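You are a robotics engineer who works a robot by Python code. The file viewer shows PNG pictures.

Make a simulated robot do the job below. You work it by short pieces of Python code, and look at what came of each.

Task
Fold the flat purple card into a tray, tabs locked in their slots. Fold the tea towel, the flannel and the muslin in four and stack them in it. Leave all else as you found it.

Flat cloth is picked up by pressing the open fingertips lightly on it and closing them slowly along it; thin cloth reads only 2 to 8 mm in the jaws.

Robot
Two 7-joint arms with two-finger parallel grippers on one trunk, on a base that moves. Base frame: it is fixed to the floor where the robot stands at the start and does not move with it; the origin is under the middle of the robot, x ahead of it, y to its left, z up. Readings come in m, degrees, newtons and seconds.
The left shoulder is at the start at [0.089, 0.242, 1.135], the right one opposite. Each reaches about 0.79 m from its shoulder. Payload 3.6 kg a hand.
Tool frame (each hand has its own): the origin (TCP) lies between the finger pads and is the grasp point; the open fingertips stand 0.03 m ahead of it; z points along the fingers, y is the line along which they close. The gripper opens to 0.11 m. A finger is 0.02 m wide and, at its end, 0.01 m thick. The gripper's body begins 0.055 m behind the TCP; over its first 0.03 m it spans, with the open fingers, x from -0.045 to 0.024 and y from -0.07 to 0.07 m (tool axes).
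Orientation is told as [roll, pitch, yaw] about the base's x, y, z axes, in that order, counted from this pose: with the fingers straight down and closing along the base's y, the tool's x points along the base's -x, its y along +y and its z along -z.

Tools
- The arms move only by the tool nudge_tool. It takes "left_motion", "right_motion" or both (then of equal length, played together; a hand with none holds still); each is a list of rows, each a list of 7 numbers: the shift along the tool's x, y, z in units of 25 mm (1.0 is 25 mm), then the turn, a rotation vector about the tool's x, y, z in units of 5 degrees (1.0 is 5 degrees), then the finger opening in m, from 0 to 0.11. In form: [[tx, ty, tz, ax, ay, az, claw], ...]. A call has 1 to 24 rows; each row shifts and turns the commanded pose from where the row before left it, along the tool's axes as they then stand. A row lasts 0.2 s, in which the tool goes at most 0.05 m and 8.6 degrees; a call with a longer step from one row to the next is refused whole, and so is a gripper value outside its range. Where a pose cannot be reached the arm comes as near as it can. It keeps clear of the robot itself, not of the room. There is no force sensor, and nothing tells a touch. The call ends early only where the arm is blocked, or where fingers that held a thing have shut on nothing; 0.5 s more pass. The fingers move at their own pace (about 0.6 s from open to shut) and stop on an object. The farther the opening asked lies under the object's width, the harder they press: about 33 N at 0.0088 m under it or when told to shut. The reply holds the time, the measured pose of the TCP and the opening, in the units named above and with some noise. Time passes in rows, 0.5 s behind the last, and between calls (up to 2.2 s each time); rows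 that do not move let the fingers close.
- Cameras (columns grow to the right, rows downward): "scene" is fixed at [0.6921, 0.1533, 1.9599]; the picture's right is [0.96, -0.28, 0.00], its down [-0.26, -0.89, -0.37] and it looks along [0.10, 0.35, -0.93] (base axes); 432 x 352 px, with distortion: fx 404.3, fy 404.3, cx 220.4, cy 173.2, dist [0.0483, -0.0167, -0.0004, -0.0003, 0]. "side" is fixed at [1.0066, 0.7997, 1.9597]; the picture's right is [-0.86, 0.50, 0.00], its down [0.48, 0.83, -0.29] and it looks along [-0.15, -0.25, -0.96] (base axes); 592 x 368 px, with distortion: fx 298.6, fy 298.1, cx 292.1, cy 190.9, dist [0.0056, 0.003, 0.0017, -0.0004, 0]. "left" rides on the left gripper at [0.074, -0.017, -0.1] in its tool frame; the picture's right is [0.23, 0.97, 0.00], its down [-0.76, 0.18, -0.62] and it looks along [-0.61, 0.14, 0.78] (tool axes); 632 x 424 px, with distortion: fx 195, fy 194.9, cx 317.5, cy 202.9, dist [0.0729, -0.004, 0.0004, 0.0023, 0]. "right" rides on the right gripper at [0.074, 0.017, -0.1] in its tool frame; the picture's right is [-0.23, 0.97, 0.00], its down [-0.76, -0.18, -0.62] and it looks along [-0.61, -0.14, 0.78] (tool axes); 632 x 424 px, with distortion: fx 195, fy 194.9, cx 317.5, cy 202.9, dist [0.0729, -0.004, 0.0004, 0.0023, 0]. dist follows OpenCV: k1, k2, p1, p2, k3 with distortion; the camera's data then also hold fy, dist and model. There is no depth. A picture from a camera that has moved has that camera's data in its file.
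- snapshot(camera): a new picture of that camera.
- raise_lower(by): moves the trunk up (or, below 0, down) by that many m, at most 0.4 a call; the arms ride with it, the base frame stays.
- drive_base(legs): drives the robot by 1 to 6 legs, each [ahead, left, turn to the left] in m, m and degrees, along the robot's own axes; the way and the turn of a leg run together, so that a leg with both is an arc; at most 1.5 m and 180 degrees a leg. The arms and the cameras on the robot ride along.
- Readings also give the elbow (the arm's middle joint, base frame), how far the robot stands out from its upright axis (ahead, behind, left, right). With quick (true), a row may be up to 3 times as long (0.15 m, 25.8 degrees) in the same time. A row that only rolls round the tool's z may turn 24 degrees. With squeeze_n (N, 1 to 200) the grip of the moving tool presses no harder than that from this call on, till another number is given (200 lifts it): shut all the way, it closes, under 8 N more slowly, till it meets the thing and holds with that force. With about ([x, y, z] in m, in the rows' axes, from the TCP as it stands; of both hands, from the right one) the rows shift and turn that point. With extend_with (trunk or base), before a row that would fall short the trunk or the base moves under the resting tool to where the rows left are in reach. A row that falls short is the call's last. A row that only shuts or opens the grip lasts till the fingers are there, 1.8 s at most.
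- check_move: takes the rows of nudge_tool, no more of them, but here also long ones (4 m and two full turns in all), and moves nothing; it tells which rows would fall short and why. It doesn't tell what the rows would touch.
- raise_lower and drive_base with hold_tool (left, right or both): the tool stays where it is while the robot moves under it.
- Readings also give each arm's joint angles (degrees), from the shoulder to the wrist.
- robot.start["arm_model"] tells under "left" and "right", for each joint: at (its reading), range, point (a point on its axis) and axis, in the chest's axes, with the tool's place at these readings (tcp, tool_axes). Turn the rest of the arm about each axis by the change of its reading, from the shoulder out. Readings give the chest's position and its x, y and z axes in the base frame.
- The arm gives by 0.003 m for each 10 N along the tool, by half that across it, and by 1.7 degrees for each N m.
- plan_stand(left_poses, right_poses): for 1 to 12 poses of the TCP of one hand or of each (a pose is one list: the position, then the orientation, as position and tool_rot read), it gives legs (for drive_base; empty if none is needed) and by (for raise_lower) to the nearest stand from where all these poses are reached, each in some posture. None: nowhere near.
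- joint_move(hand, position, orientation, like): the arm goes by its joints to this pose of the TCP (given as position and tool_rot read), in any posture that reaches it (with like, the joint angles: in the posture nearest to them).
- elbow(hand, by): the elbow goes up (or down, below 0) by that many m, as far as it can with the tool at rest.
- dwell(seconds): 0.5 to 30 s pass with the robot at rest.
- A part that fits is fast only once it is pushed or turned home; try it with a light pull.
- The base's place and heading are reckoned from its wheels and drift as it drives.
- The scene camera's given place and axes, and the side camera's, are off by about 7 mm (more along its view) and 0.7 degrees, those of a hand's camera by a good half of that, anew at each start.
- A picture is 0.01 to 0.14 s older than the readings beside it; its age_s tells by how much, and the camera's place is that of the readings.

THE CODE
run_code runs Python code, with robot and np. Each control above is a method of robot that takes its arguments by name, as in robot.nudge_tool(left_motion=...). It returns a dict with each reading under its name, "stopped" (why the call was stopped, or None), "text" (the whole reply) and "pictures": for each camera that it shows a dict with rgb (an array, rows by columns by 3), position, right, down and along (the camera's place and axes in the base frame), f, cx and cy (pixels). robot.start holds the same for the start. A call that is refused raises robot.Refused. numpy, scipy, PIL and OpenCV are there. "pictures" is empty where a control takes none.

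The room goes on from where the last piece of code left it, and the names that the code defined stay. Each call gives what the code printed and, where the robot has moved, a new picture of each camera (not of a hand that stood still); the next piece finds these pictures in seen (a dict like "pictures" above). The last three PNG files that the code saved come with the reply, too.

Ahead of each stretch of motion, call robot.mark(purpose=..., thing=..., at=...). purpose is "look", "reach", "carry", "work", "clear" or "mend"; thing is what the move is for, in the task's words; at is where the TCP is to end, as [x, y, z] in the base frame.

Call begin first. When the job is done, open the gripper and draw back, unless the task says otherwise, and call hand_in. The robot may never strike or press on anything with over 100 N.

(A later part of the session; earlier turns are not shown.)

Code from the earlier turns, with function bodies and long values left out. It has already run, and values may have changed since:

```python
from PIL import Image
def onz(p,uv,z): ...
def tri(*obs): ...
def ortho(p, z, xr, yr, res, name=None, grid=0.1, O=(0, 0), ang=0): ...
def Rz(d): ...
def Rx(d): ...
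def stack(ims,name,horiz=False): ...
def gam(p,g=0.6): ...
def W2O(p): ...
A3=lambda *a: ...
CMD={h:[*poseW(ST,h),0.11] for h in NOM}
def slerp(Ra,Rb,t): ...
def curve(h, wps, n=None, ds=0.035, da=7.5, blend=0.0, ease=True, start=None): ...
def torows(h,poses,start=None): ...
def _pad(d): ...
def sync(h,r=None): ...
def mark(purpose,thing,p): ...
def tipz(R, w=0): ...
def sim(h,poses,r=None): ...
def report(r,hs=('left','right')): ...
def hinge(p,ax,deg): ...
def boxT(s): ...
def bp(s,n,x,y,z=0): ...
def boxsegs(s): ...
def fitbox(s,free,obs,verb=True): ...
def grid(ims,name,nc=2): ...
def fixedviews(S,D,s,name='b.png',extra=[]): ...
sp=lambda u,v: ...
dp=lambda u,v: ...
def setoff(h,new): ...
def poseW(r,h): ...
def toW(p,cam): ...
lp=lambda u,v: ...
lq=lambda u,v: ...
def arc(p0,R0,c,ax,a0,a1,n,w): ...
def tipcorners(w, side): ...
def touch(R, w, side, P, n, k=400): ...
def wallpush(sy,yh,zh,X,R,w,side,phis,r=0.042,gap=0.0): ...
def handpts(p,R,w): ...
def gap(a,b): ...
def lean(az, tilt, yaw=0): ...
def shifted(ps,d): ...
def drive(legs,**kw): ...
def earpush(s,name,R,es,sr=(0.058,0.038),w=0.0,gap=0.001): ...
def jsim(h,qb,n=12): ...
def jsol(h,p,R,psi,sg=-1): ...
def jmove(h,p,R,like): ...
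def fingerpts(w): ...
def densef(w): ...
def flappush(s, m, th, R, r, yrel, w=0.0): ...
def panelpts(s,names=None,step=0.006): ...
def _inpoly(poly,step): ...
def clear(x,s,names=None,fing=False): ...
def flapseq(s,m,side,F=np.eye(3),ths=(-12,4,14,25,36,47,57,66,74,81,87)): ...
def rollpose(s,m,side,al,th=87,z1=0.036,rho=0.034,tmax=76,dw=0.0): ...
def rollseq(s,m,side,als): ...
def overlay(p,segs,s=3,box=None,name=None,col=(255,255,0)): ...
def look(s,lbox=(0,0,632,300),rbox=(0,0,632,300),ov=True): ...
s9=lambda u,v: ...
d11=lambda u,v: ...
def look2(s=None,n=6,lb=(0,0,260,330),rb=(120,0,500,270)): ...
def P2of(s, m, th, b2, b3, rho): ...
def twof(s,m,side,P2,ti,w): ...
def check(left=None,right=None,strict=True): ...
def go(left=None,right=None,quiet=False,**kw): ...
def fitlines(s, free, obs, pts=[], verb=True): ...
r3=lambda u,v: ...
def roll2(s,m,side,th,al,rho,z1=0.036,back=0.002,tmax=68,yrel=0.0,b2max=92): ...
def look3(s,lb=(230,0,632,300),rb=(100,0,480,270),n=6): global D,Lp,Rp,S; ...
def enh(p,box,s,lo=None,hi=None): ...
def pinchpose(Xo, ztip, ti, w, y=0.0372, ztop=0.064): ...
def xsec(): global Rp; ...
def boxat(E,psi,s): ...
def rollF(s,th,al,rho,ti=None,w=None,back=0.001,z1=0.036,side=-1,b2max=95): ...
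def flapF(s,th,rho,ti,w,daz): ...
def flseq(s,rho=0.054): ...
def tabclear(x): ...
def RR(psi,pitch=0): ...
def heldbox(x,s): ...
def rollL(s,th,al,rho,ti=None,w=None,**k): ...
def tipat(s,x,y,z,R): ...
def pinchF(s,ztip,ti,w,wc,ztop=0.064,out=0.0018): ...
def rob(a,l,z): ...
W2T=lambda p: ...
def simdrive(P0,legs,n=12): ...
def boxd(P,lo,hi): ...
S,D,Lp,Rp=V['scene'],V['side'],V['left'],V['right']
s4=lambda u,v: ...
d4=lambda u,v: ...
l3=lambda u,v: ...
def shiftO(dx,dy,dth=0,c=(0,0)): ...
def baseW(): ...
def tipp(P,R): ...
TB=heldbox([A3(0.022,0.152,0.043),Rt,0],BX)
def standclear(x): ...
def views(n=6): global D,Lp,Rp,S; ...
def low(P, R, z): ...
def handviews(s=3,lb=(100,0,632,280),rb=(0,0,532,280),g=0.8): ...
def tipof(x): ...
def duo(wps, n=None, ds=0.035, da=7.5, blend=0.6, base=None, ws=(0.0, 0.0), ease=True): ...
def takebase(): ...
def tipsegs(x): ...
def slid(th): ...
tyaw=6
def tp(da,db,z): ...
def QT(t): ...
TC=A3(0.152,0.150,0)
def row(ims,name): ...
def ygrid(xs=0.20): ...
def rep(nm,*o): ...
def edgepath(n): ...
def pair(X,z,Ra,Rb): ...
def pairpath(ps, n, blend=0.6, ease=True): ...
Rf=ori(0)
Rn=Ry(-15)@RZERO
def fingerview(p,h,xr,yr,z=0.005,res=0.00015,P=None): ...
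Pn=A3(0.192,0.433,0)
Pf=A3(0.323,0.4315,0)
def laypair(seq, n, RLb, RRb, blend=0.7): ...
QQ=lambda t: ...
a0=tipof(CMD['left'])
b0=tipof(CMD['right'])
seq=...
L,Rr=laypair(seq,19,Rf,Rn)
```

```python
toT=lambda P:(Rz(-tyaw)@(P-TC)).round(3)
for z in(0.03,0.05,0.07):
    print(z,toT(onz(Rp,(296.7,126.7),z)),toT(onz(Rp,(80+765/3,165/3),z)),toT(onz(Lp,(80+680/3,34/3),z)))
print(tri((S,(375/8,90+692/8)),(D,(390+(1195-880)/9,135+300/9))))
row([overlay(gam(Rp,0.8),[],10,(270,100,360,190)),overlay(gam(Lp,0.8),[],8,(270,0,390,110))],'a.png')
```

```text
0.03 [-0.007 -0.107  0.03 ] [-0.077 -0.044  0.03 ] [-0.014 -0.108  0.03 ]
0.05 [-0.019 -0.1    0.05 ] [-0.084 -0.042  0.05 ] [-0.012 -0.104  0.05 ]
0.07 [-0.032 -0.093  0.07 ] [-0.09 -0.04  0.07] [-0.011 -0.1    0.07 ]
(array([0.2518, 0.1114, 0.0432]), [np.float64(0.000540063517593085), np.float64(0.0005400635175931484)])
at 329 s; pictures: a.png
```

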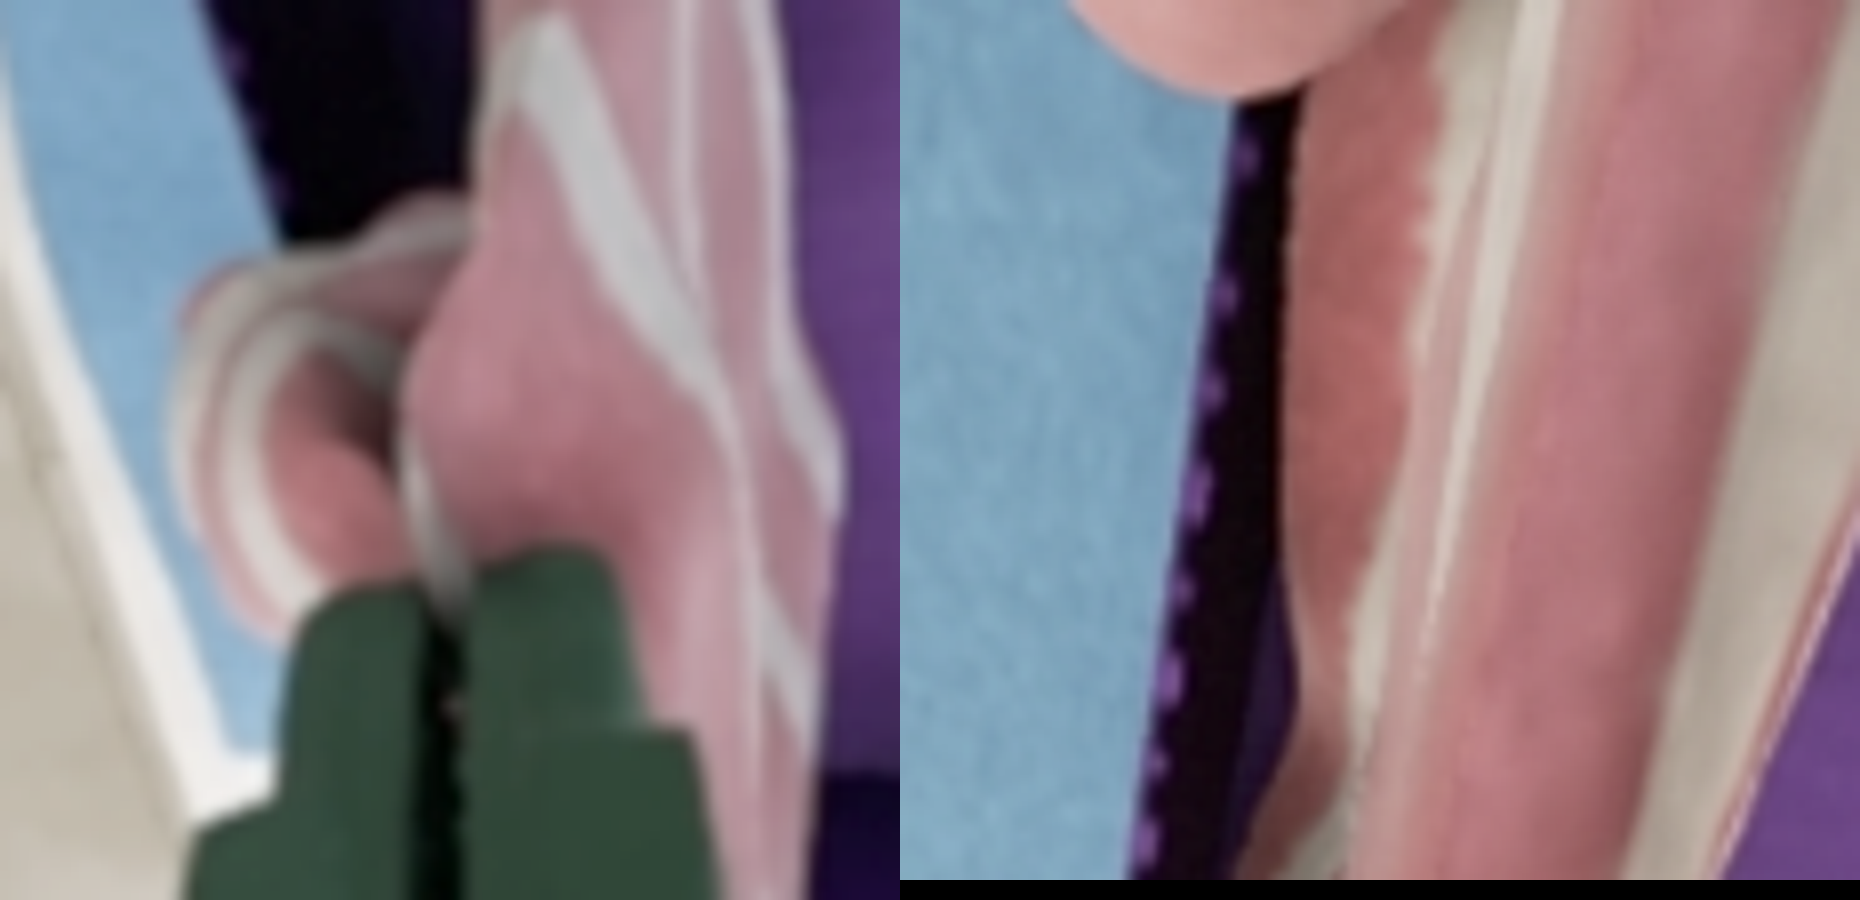

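```python
seq=[(tp(0.073,-0.045,0.145),tp(-0.058,-0.036,0.18),QQ(-8)),(tp(0.05,-0.043,0.145),tp(-0.081,-0.036,0.18),QQ(-8))]
L,Rr=laypair(seq,5,Rf,Rn)
check(left=L,right=Rr)
go(left=L,right=Rr)
views(10)
row([overlay(gam(S,0.9),[],8,(0,90,110,205)),overlay(gam(D,0.9),[],9,(390,135,500,240))],'b.png')
row([overlay(gam(Rp,0.8),[],4.5,(240,20,420,220)),overlay(gam(Lp,0.8),[],4,(240,0,460,225))],'a.png')
```

```text
check 5 every row is in reach
 l p [0.2077 0.1158 0.1758] err mm [ 1.9 -0.8  1.1] rot [-0.2 -0.   0.1] w 0.0120 q [  99  -10  -86   62  121 -104  110]
 r p [0.0684 0.1097 0.2085] err mm [ 1.4  0.8 -0.2] rot [-0.2 -0.1  0.2] w 0.0021 q [ 101   37  -82  141  131 -133  145]
at 332 s; pictures: scene, right, left, side, b.png, a.png
```

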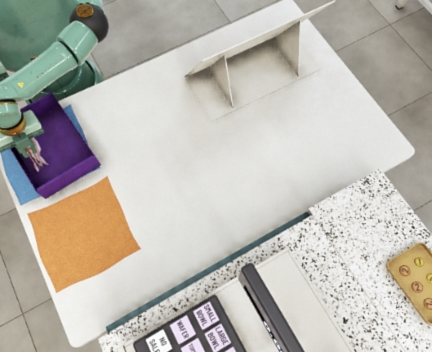

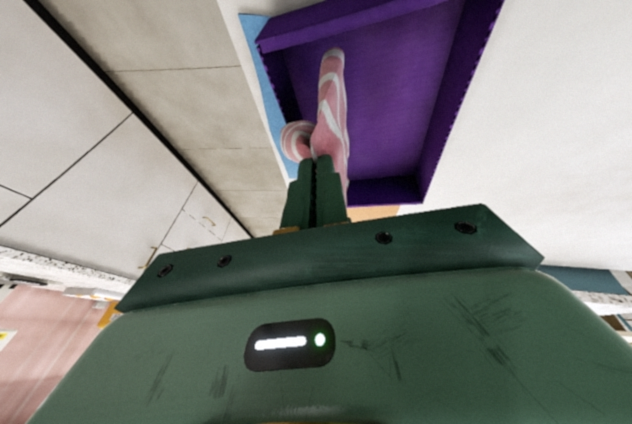

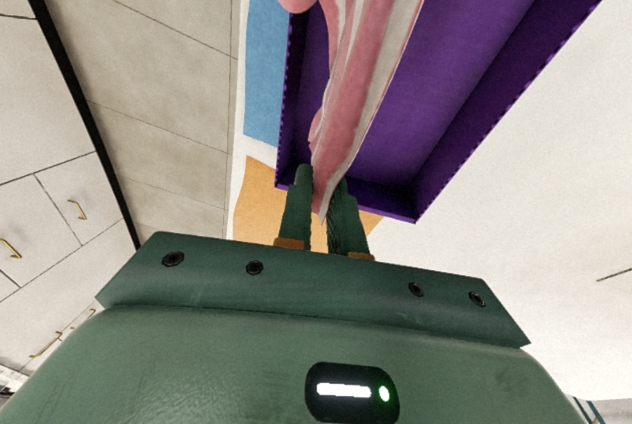

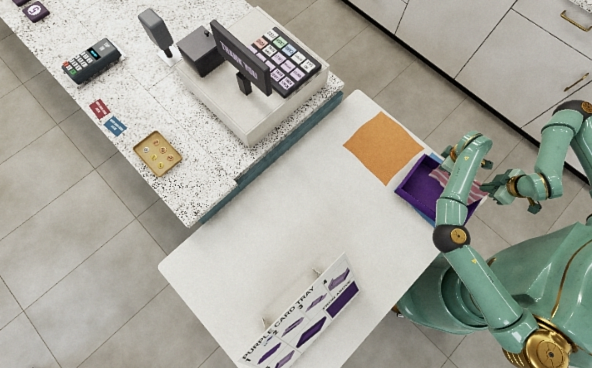

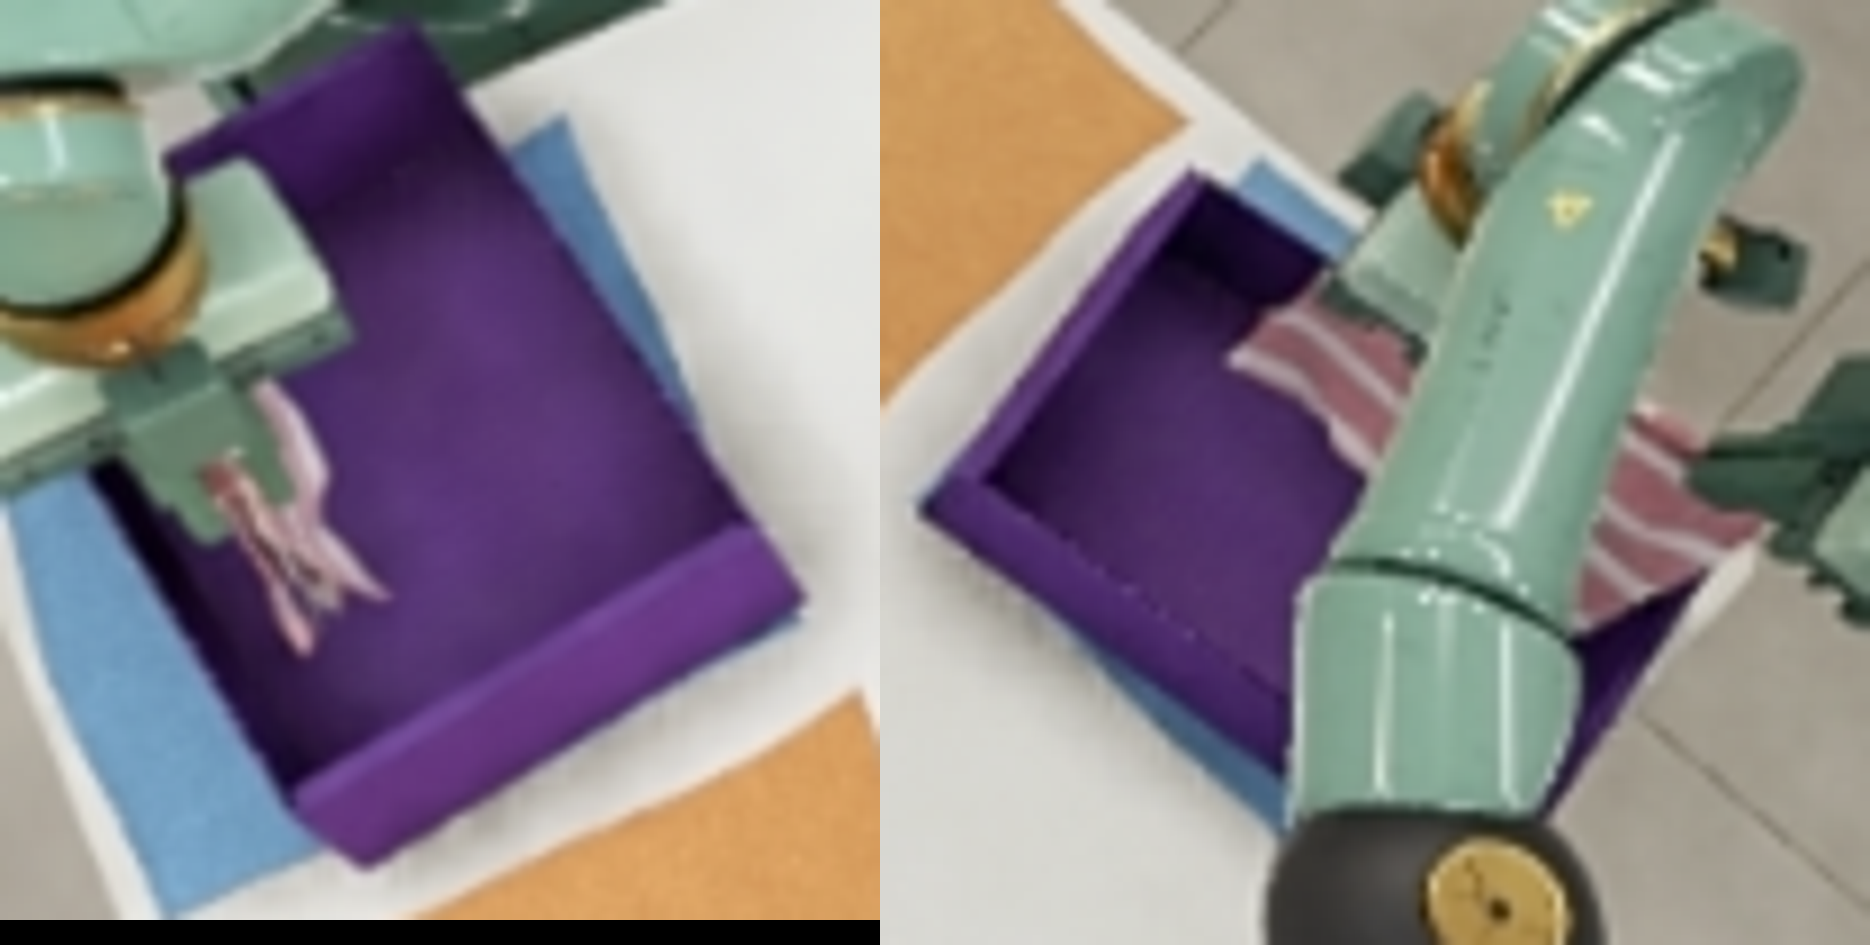

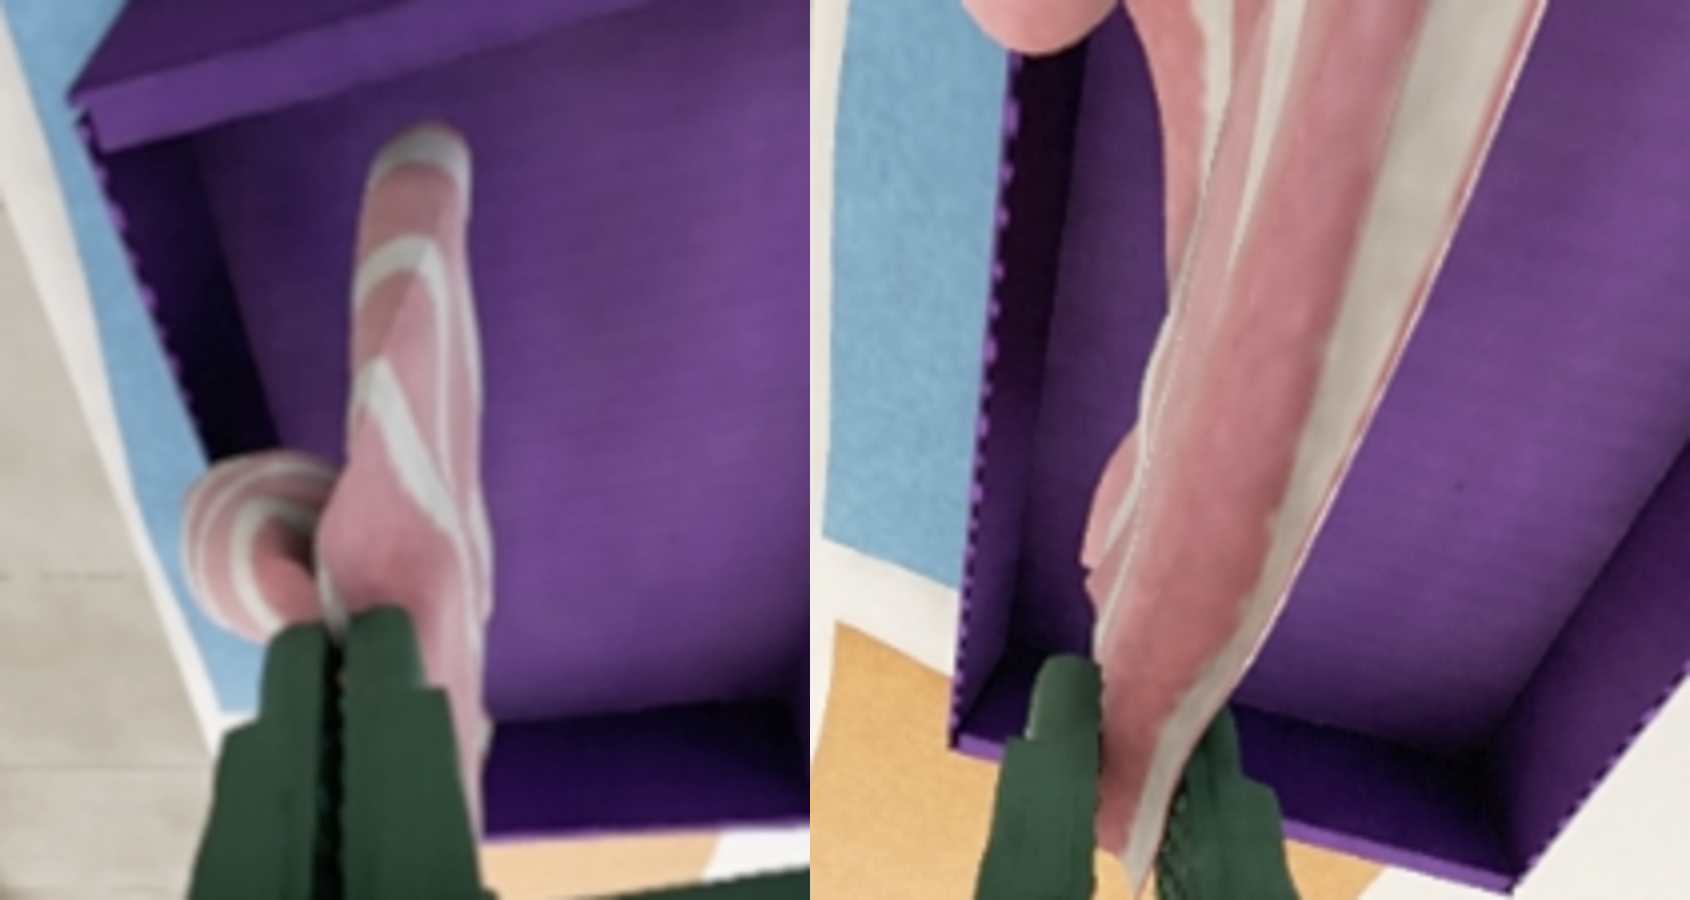

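```python
for tilt in(0,10,20):
  for da in(0.0,-0.012):
    seq=[(tp(0.066+da,0.058,0.15),tp(-0.065+da,0.058,0.18),QQ(0)),(tp(0.066+da,0.058,0.125),tp(-0.065+da,0.056,0.155),QQ(0)),(tp(0.066+da,0.03,0.10),tp(-0.065+da,0.026,0.128),QQ(tilt*0.3)),(tp(0.066+da,-0.025,0.028),tp(-0.065+da,-0.04,0.042),QQ(tilt))]
    L,Rr=laypair(seq,13,Rf,Rn);print(tilt,da,clear(L[-1],TB,fing=True),clear(Rr[-1],TB,fing=True));check(left=L,right=Rr,strict=False)
```

```text
0 0.0 (0.021, 'tip-1', 'base') (0.033, 'tip-1', 'base')
check 13 every row is in reach
0 -0.012 (0.021, 'tip-1', 'base') (0.031, 'sh+1', 'iN')
check 13 every row is in reach
10 0.0 (0.02, 'tip-1', 'base') (0.031, 'tip-1', 'base')
check 13 left hand would fall short: row 12, 13 (row 12: joint 2 at its end (1 is at the shoulder); short by 0.007 m and 1.0 degrees; the last pose is in reach with the trunk moved by -0.15 m; with extend_with the robot looks for a place from which the rows are in reach)
10 -0.012 (0.02, 'tip-1', 'base') (0.03, 'sh-1', 'iN')
check 13 left hand would fall short: row 13 (row 13: joint 2 at its end (1 is at the shoulder); short by 0.01 m and 1.0 degrees; the last pose is in reach with the trunk moved by -0.1 m; with extend_with the robot looks for a place from which the rows are in reach)
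20 0.0 (0.018, 'tip-1', 'base') (0.024, 'sh-1', 'wR')
check 13 left hand would fall short: row 11, 12, 13 (row 11: joint 2 at its end (1 is at the shoulder); short by 0.014 m and 2.0 degrees; no clear posture reaches the last pose from here; it does with the base 0.071 m ahead and -0.071 to the left; it does with the tool turned by [-9.0, 29.0, 0.0] degrees about the base axes; with extend_with the robot looks for a place from which the rows are in reach)
20 -0.012 (0.018, 'tip-1', 'base') (0.024, 'sh-1', 'wR')
check 13 left hand would fall short: row 11, 12, 13 (row 11: joint 2 at its end (1 is at the shoulder); short by 0.009 m and 1.0 degrees; no clear posture reaches the last pose from here; it does with the base 0.0 m ahead and -0.1 to the left; it does with the tool turned by [-9.0, 29.0, 0.0] degrees about the base axes; with extend_with the robot looks for a place from which the rows are in reach)
at 332 s; pictures: scene, side
```

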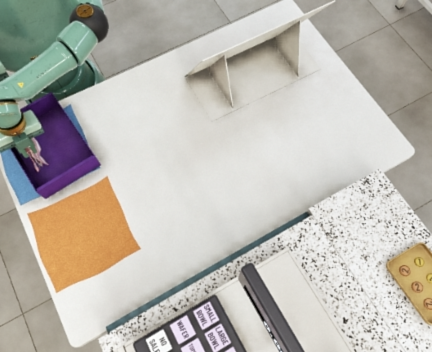

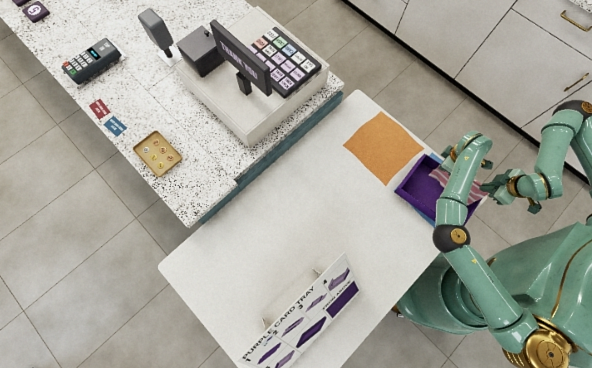

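```python
seq=[(tp(0.047,-0.058,0.13),tp(-0.084,-0.042,0.152),QQ(-8)),(tp(0.052,-0.036,0.11),tp(-0.079,-0.024,0.122),QQ(-10)),(tp(0.072,-0.005,0.072),tp(-0.059,0.008,0.082),QQ(-14)),(tp(0.09,0.022,0.034),tp(-0.041,0.04,0.048),QQ(-16))]
L,Rr=laypair(seq,11,Rf,Rn)
print([(clear(a,TB,fing=True)[0],clear(b,TB,fing=True)[0]) for a,b in zip(L,Rr)][-4:],min(gap(a,b) for a,b in zip(L,Rr)))
assert min(min(clear(a,TB,fing=True)[0],clear(b,TB,fing=True)[0]) for a,b in zip(L,Rr))>0.012
check(left=L,right=Rr)
mark('carry','tea towel',L[-1][0])
go(left=L,right=Rr)
views(10)
row([overlay(gam(S,0.9),[],8,(0,90,110,205)),overlay(gam(D,0.9),[],9,(390,135,500,240))],'b.png')
stack([overlay(gam(Lp,0.8),[],3,(80,0,560,240)),overlay(gam(Rp,0.8),[],3,(80,0,560,240))],'d.png')
```

```text
[(0.042, 0.06), (0.036, 0.05), (0.03, 0.036), (0.025, 0.029)] 0.020496807249299528
check 11 every row is in reach
 l p [0.2396 0.1881 0.0635] err mm [ 1.2 -1.4  0.7] rot [0.1 0.  0.1] w 0.0120 q [ 84   4 -85  70 104 -87  94]
 r p [0.1001 0.1933 0.0751] err mm [ 1.6  0.7 -0.8] rot [-0.1 -0.1  0.1] w 0.0021 q [  85   16  -97  119  108 -134  145]
at 334 s; pictures: scene, right, left, side, b.png, d.png
```

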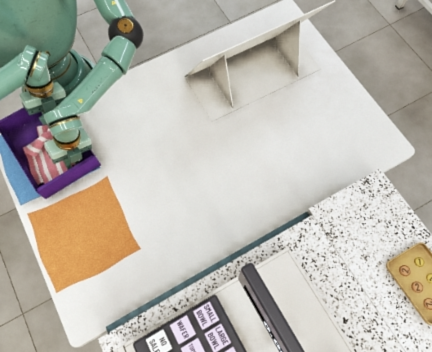

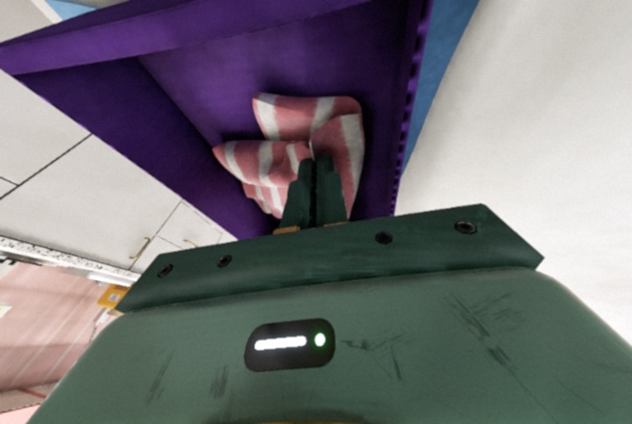

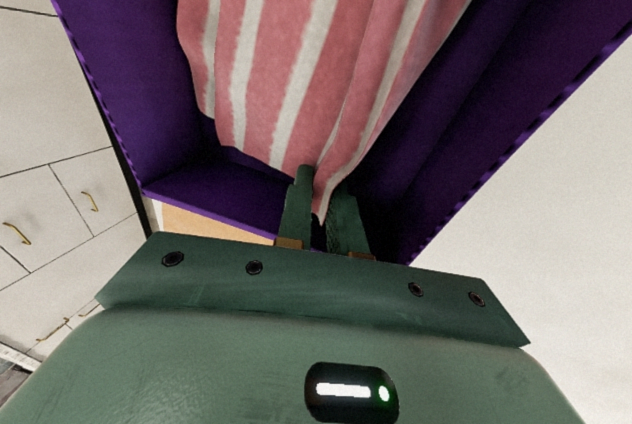

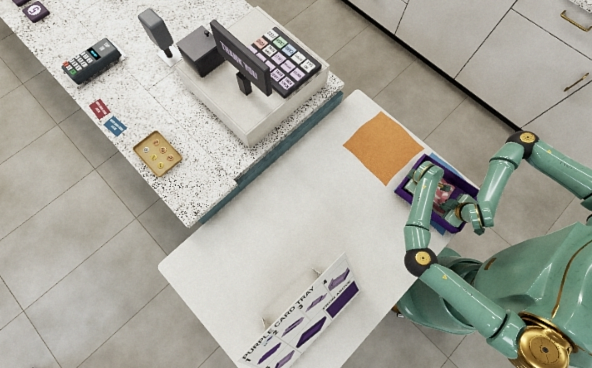

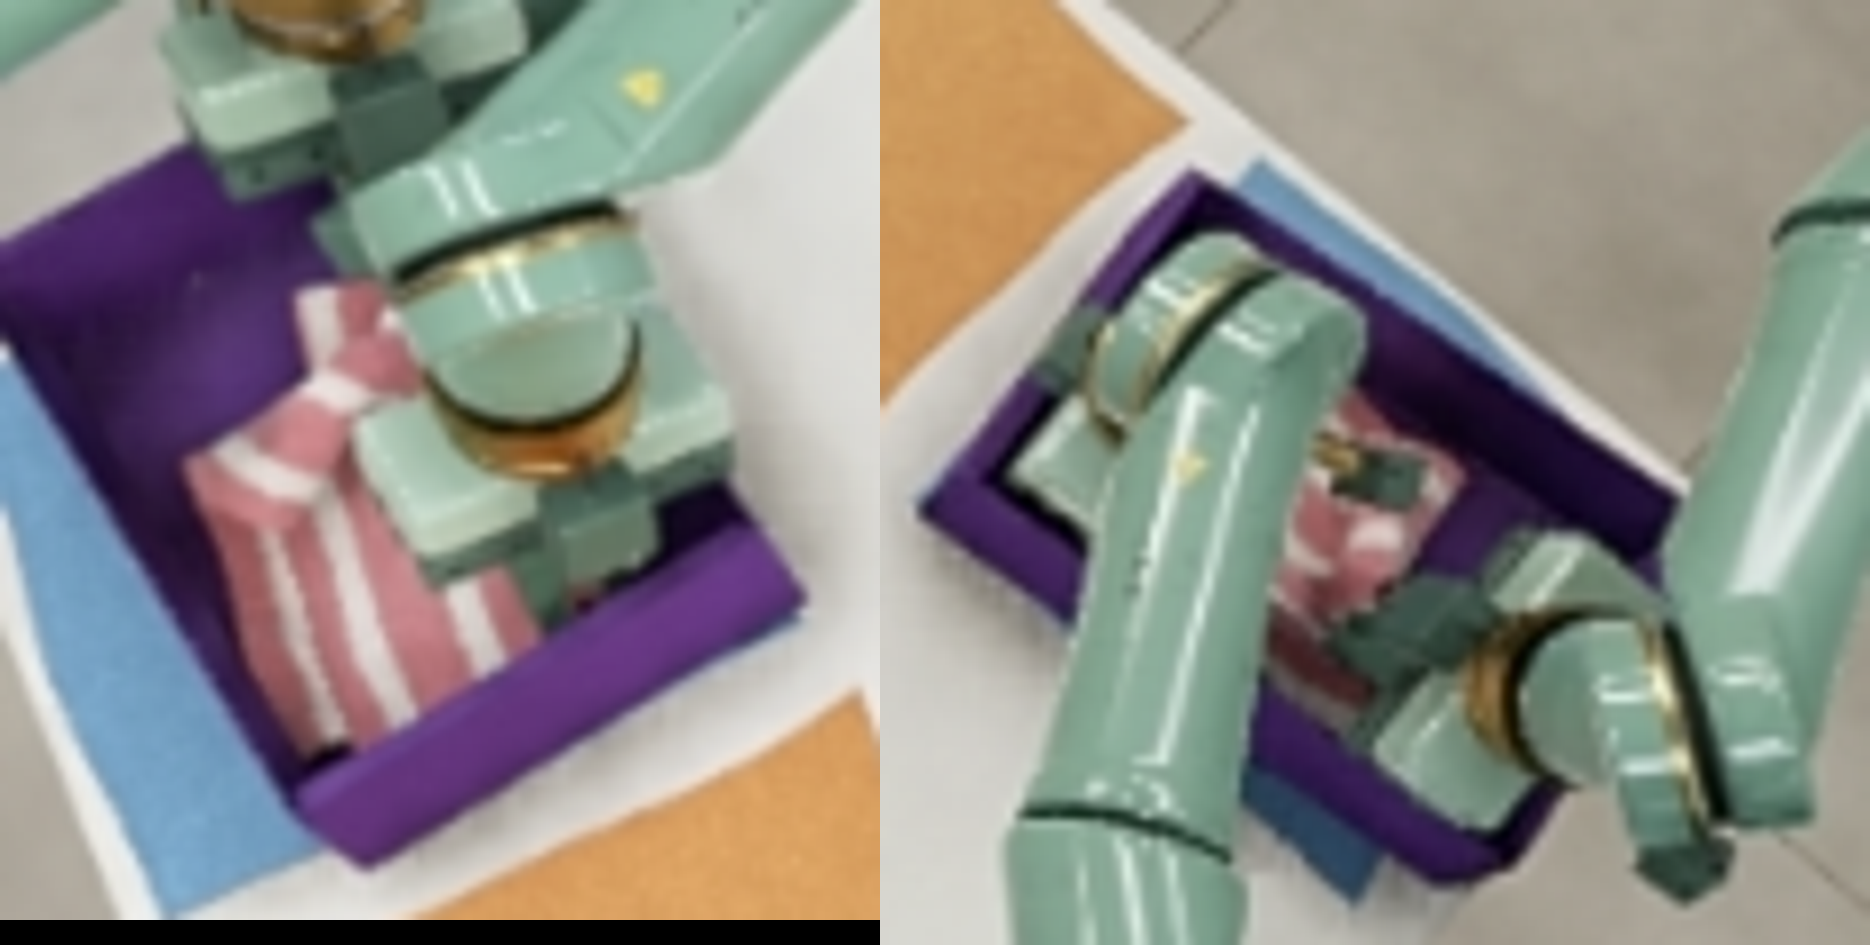

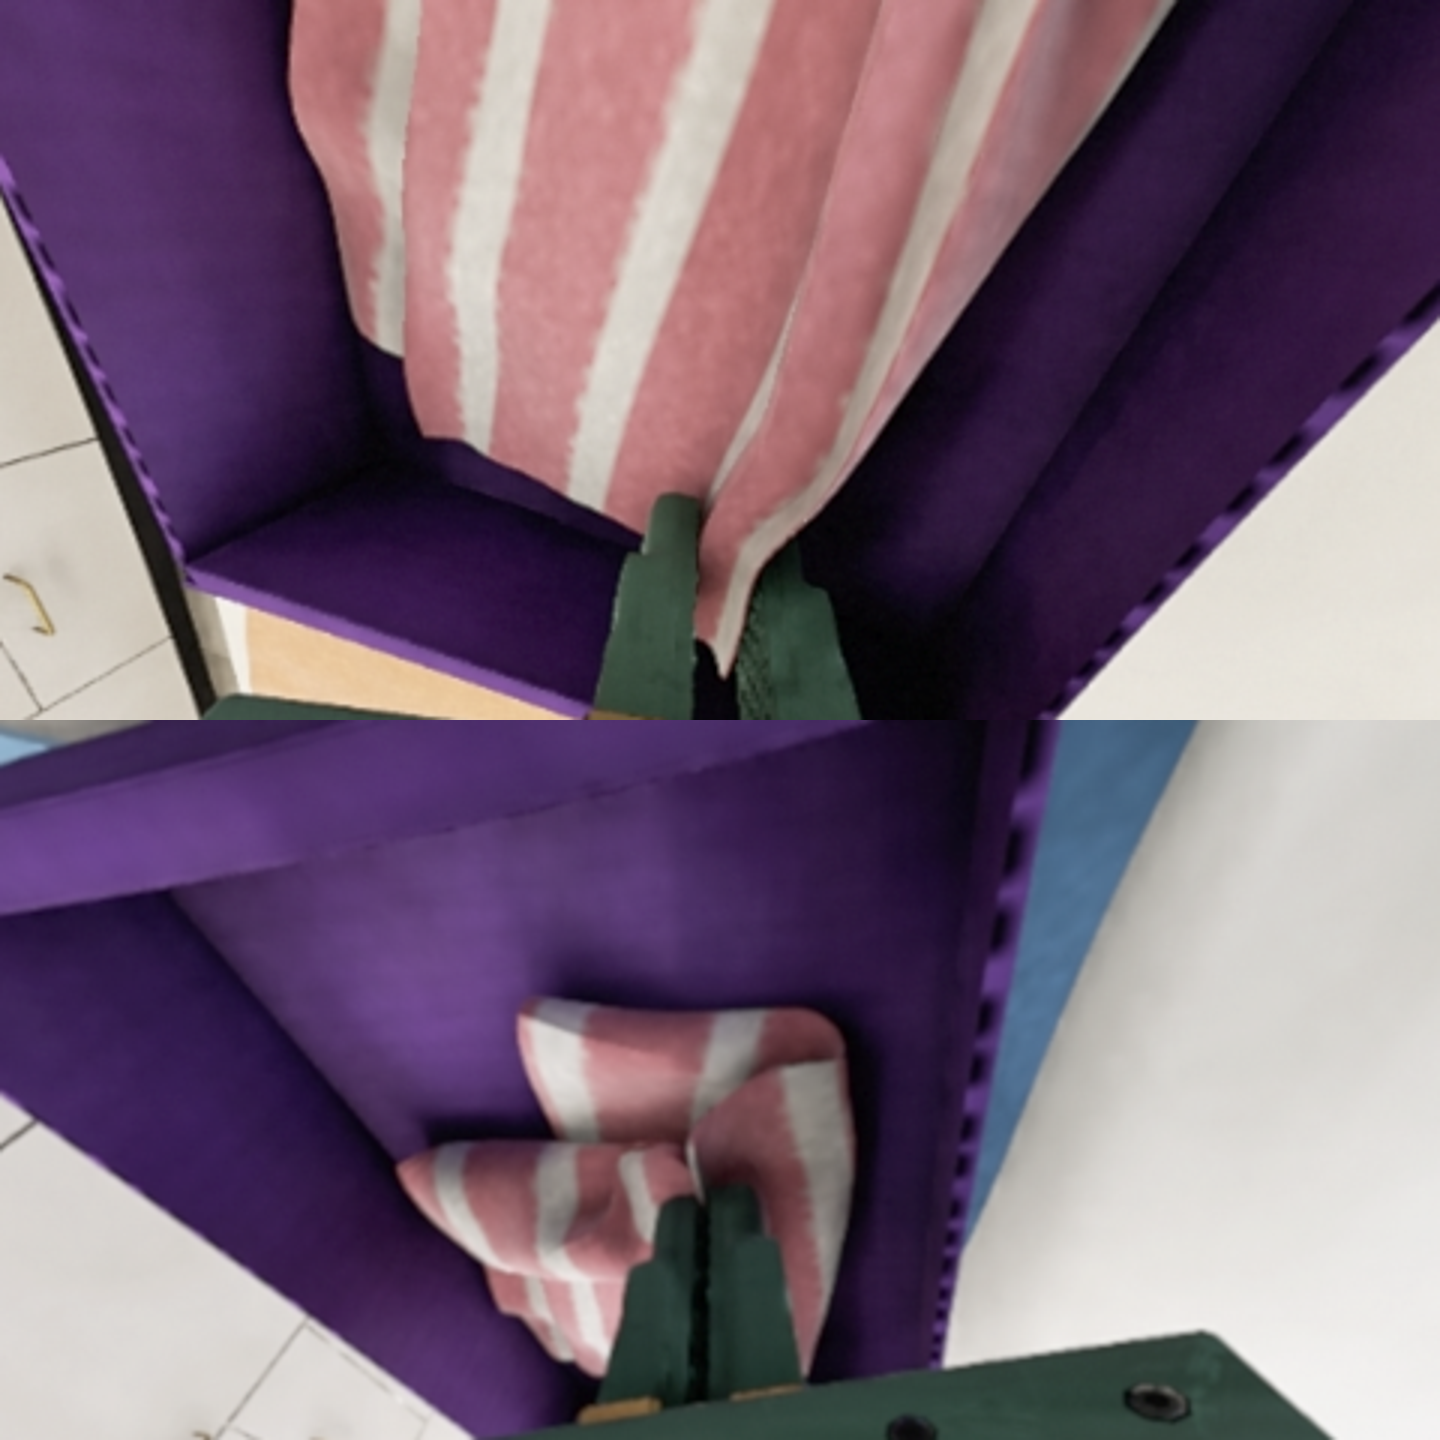

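```python
import inspect
views(6)
for h in ('left','right'): print(h, toT(tipof(CMD[h])).round(4), CMD[h][2], CMD[h][1].round(3))
row([ortho(gam(S,0.8),0.02,(-0.02,0.34),(0.0,0.30),0.0005,None,0.05),ortho(gam(D,0.8),0.02,(-0.02,0.34),(0.0,0.30),0.0005,None,0.05)],'a.png')
row([Image.fromarray(gam(Lp,0.8)['rgb']).resize((948,636),Image.BICUBIC),Image.fromarray(gam(Rp,0.8)['rgb']).resize((948,636),Image.BICUBIC)],'b.png')
row([Image.fromarray(S['rgb']).resize((864,704),Image.BICUBIC),Image.fromarray(D['rgb']).resize((1066,662),Image.BICUBIC)],'c.png')
```

```text
left [0.09  0.022 0.034] 0.0 [[-0.995 -0.1    0.029]
 [-0.105  0.956 -0.274]
 [ 0.    -0.276 -0.961]]
right [-0.041  0.04   0.048] 0.0 [[-0.953 -0.1    0.285]
 [-0.172  0.956 -0.238]
 [-0.249 -0.276 -0.929]]
at 334 s; pictures: a.png, b.png, c.png
```

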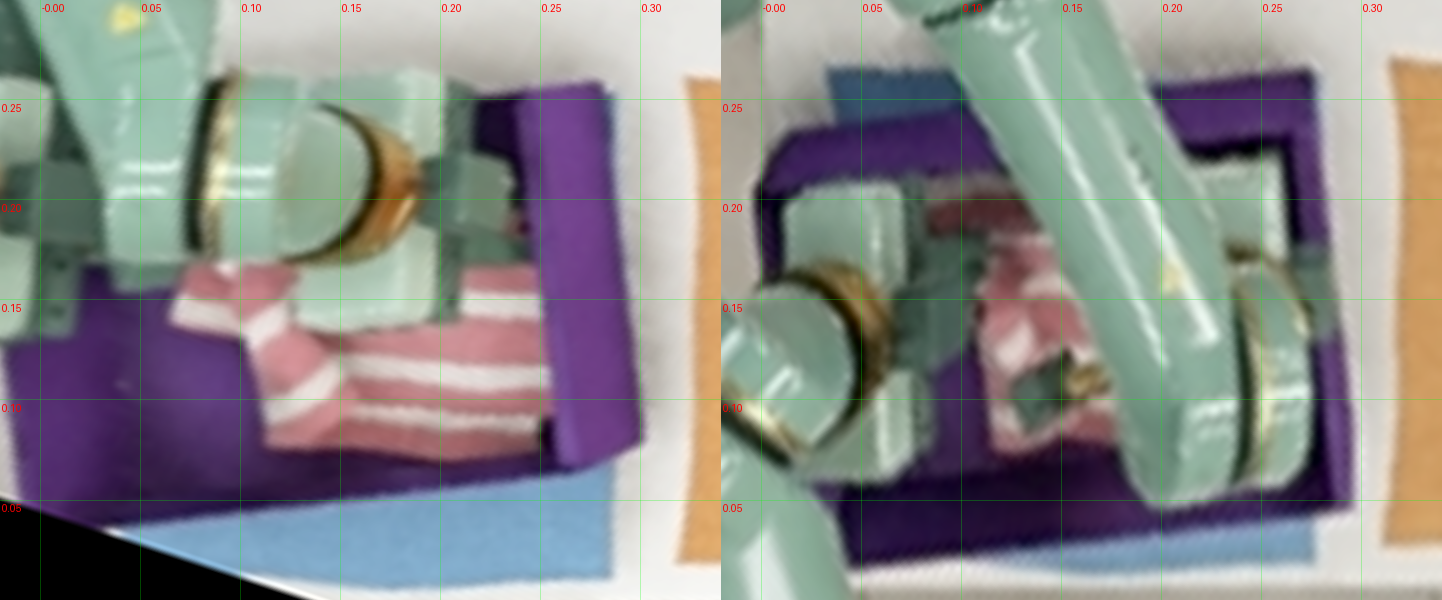

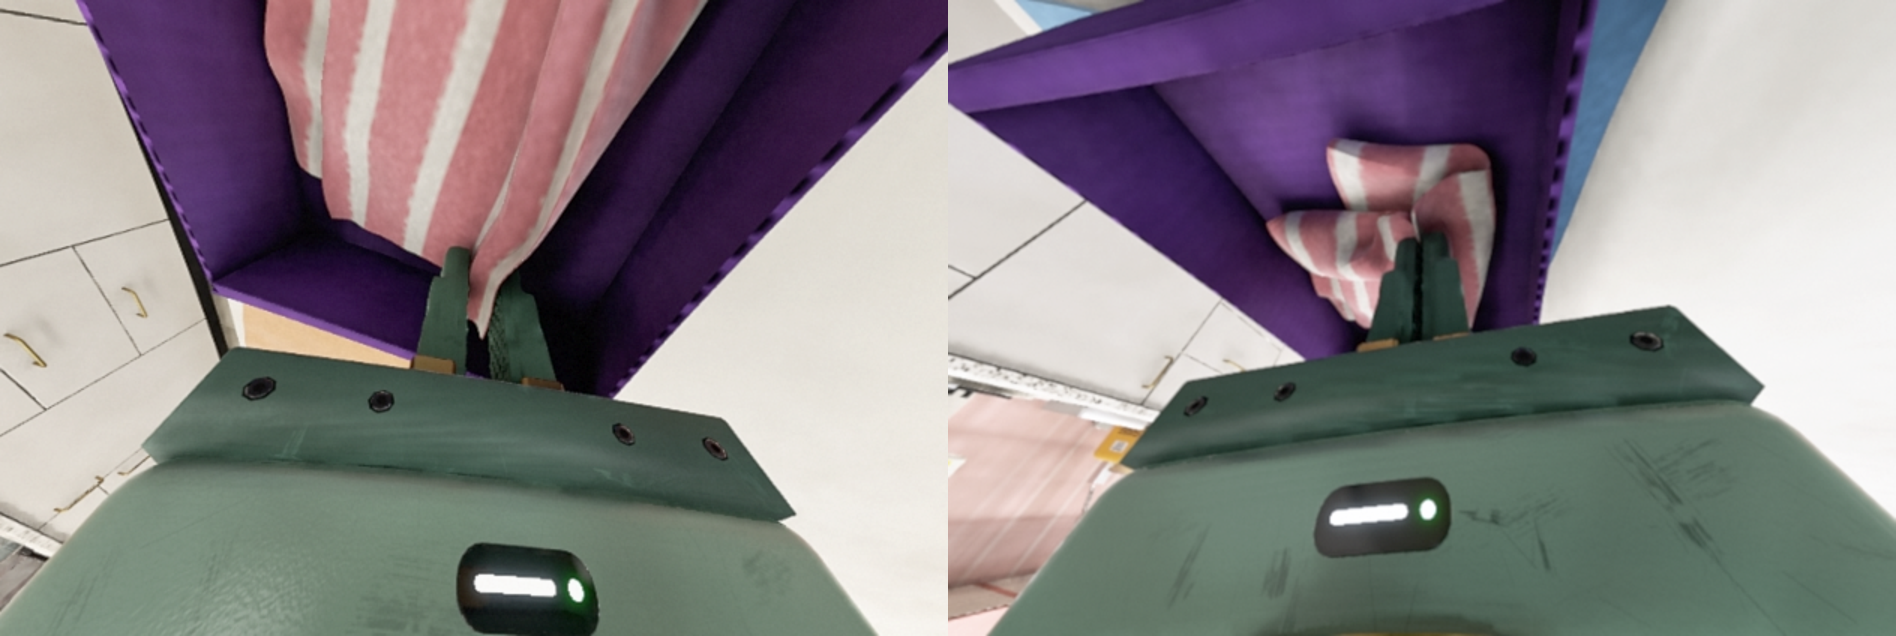

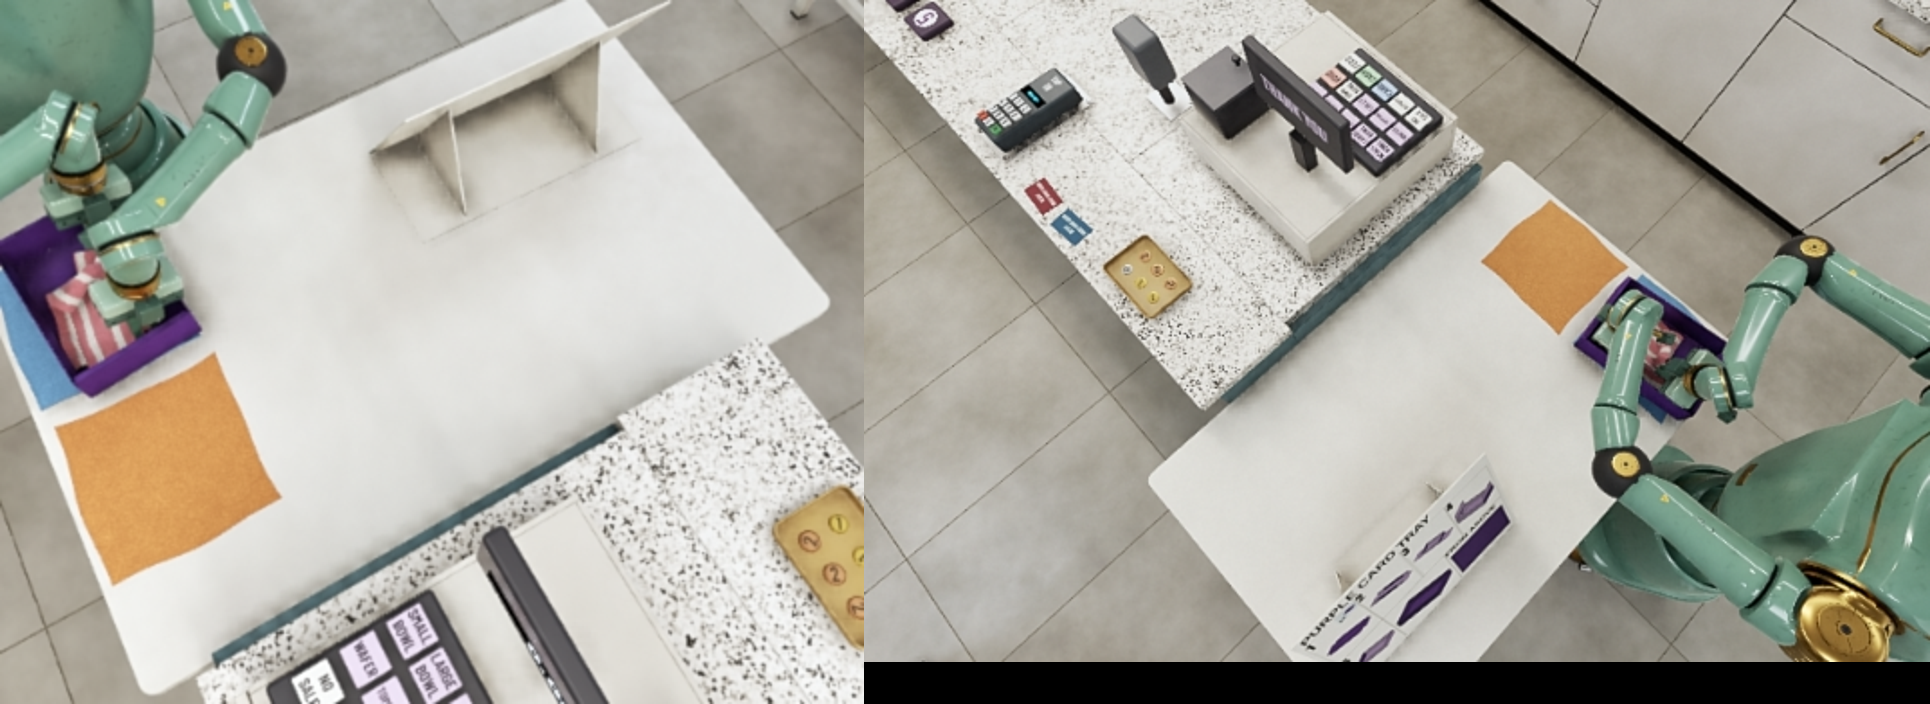

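```python
for nm,uv,z in [('under corner',(1330,143),0.014),('under fold end',(1490,150),0.02),('top corner',(1268,222),0.02),('top mid',(1400,212),0.03)]:
    u=((uv[0]-948)/1.5,uv[1]/1.5); print(nm,toT(onz(Rp,u,z)).round(3))
for nm,uv,z in [('top far corner',(326,215),0.016),('inner far corner',(302,174),0.013),('edge',(268,60),0.013),('edge2',(322,60),0.016)]:
    u=(uv[0]/1.5,uv[1]/1.5); print(nm,toT(onz(Lp,u,z)).round(3))
a=ortho(gam(Rp,0.7),0.016,(-0.13,0.13),(-0.1,0.1),0.0003,None,0.02,O=TC[:2],ang=tyaw)
b=ortho(gam(Lp,0.7),0.016,(-0.13,0.13),(-0.1,0.1),0.0003,None,0.02,O=TC[:2],ang=tyaw)
row([a,b],'a.png')
Image.fromarray(gam(Rp,0.7)['rgb'][60:260,180:420]).resize((1200,1000),Image.BICUBIC).save('b.png')
```

```text
under corner [-0.079 -0.007  0.014]
under fold end [-0.071  0.071  0.02 ]
top corner [-0.037 -0.074  0.02 ]
top mid [-0.05   0.026  0.03 ]
top far corner [ 0.104 -0.075  0.016]
inner far corner [ 0.087 -0.09   0.013]
edge [ 0.041 -0.098  0.013]
edge2 [ 0.034 -0.069  0.016]
at 334 s; pictures: a.png, b.png
```

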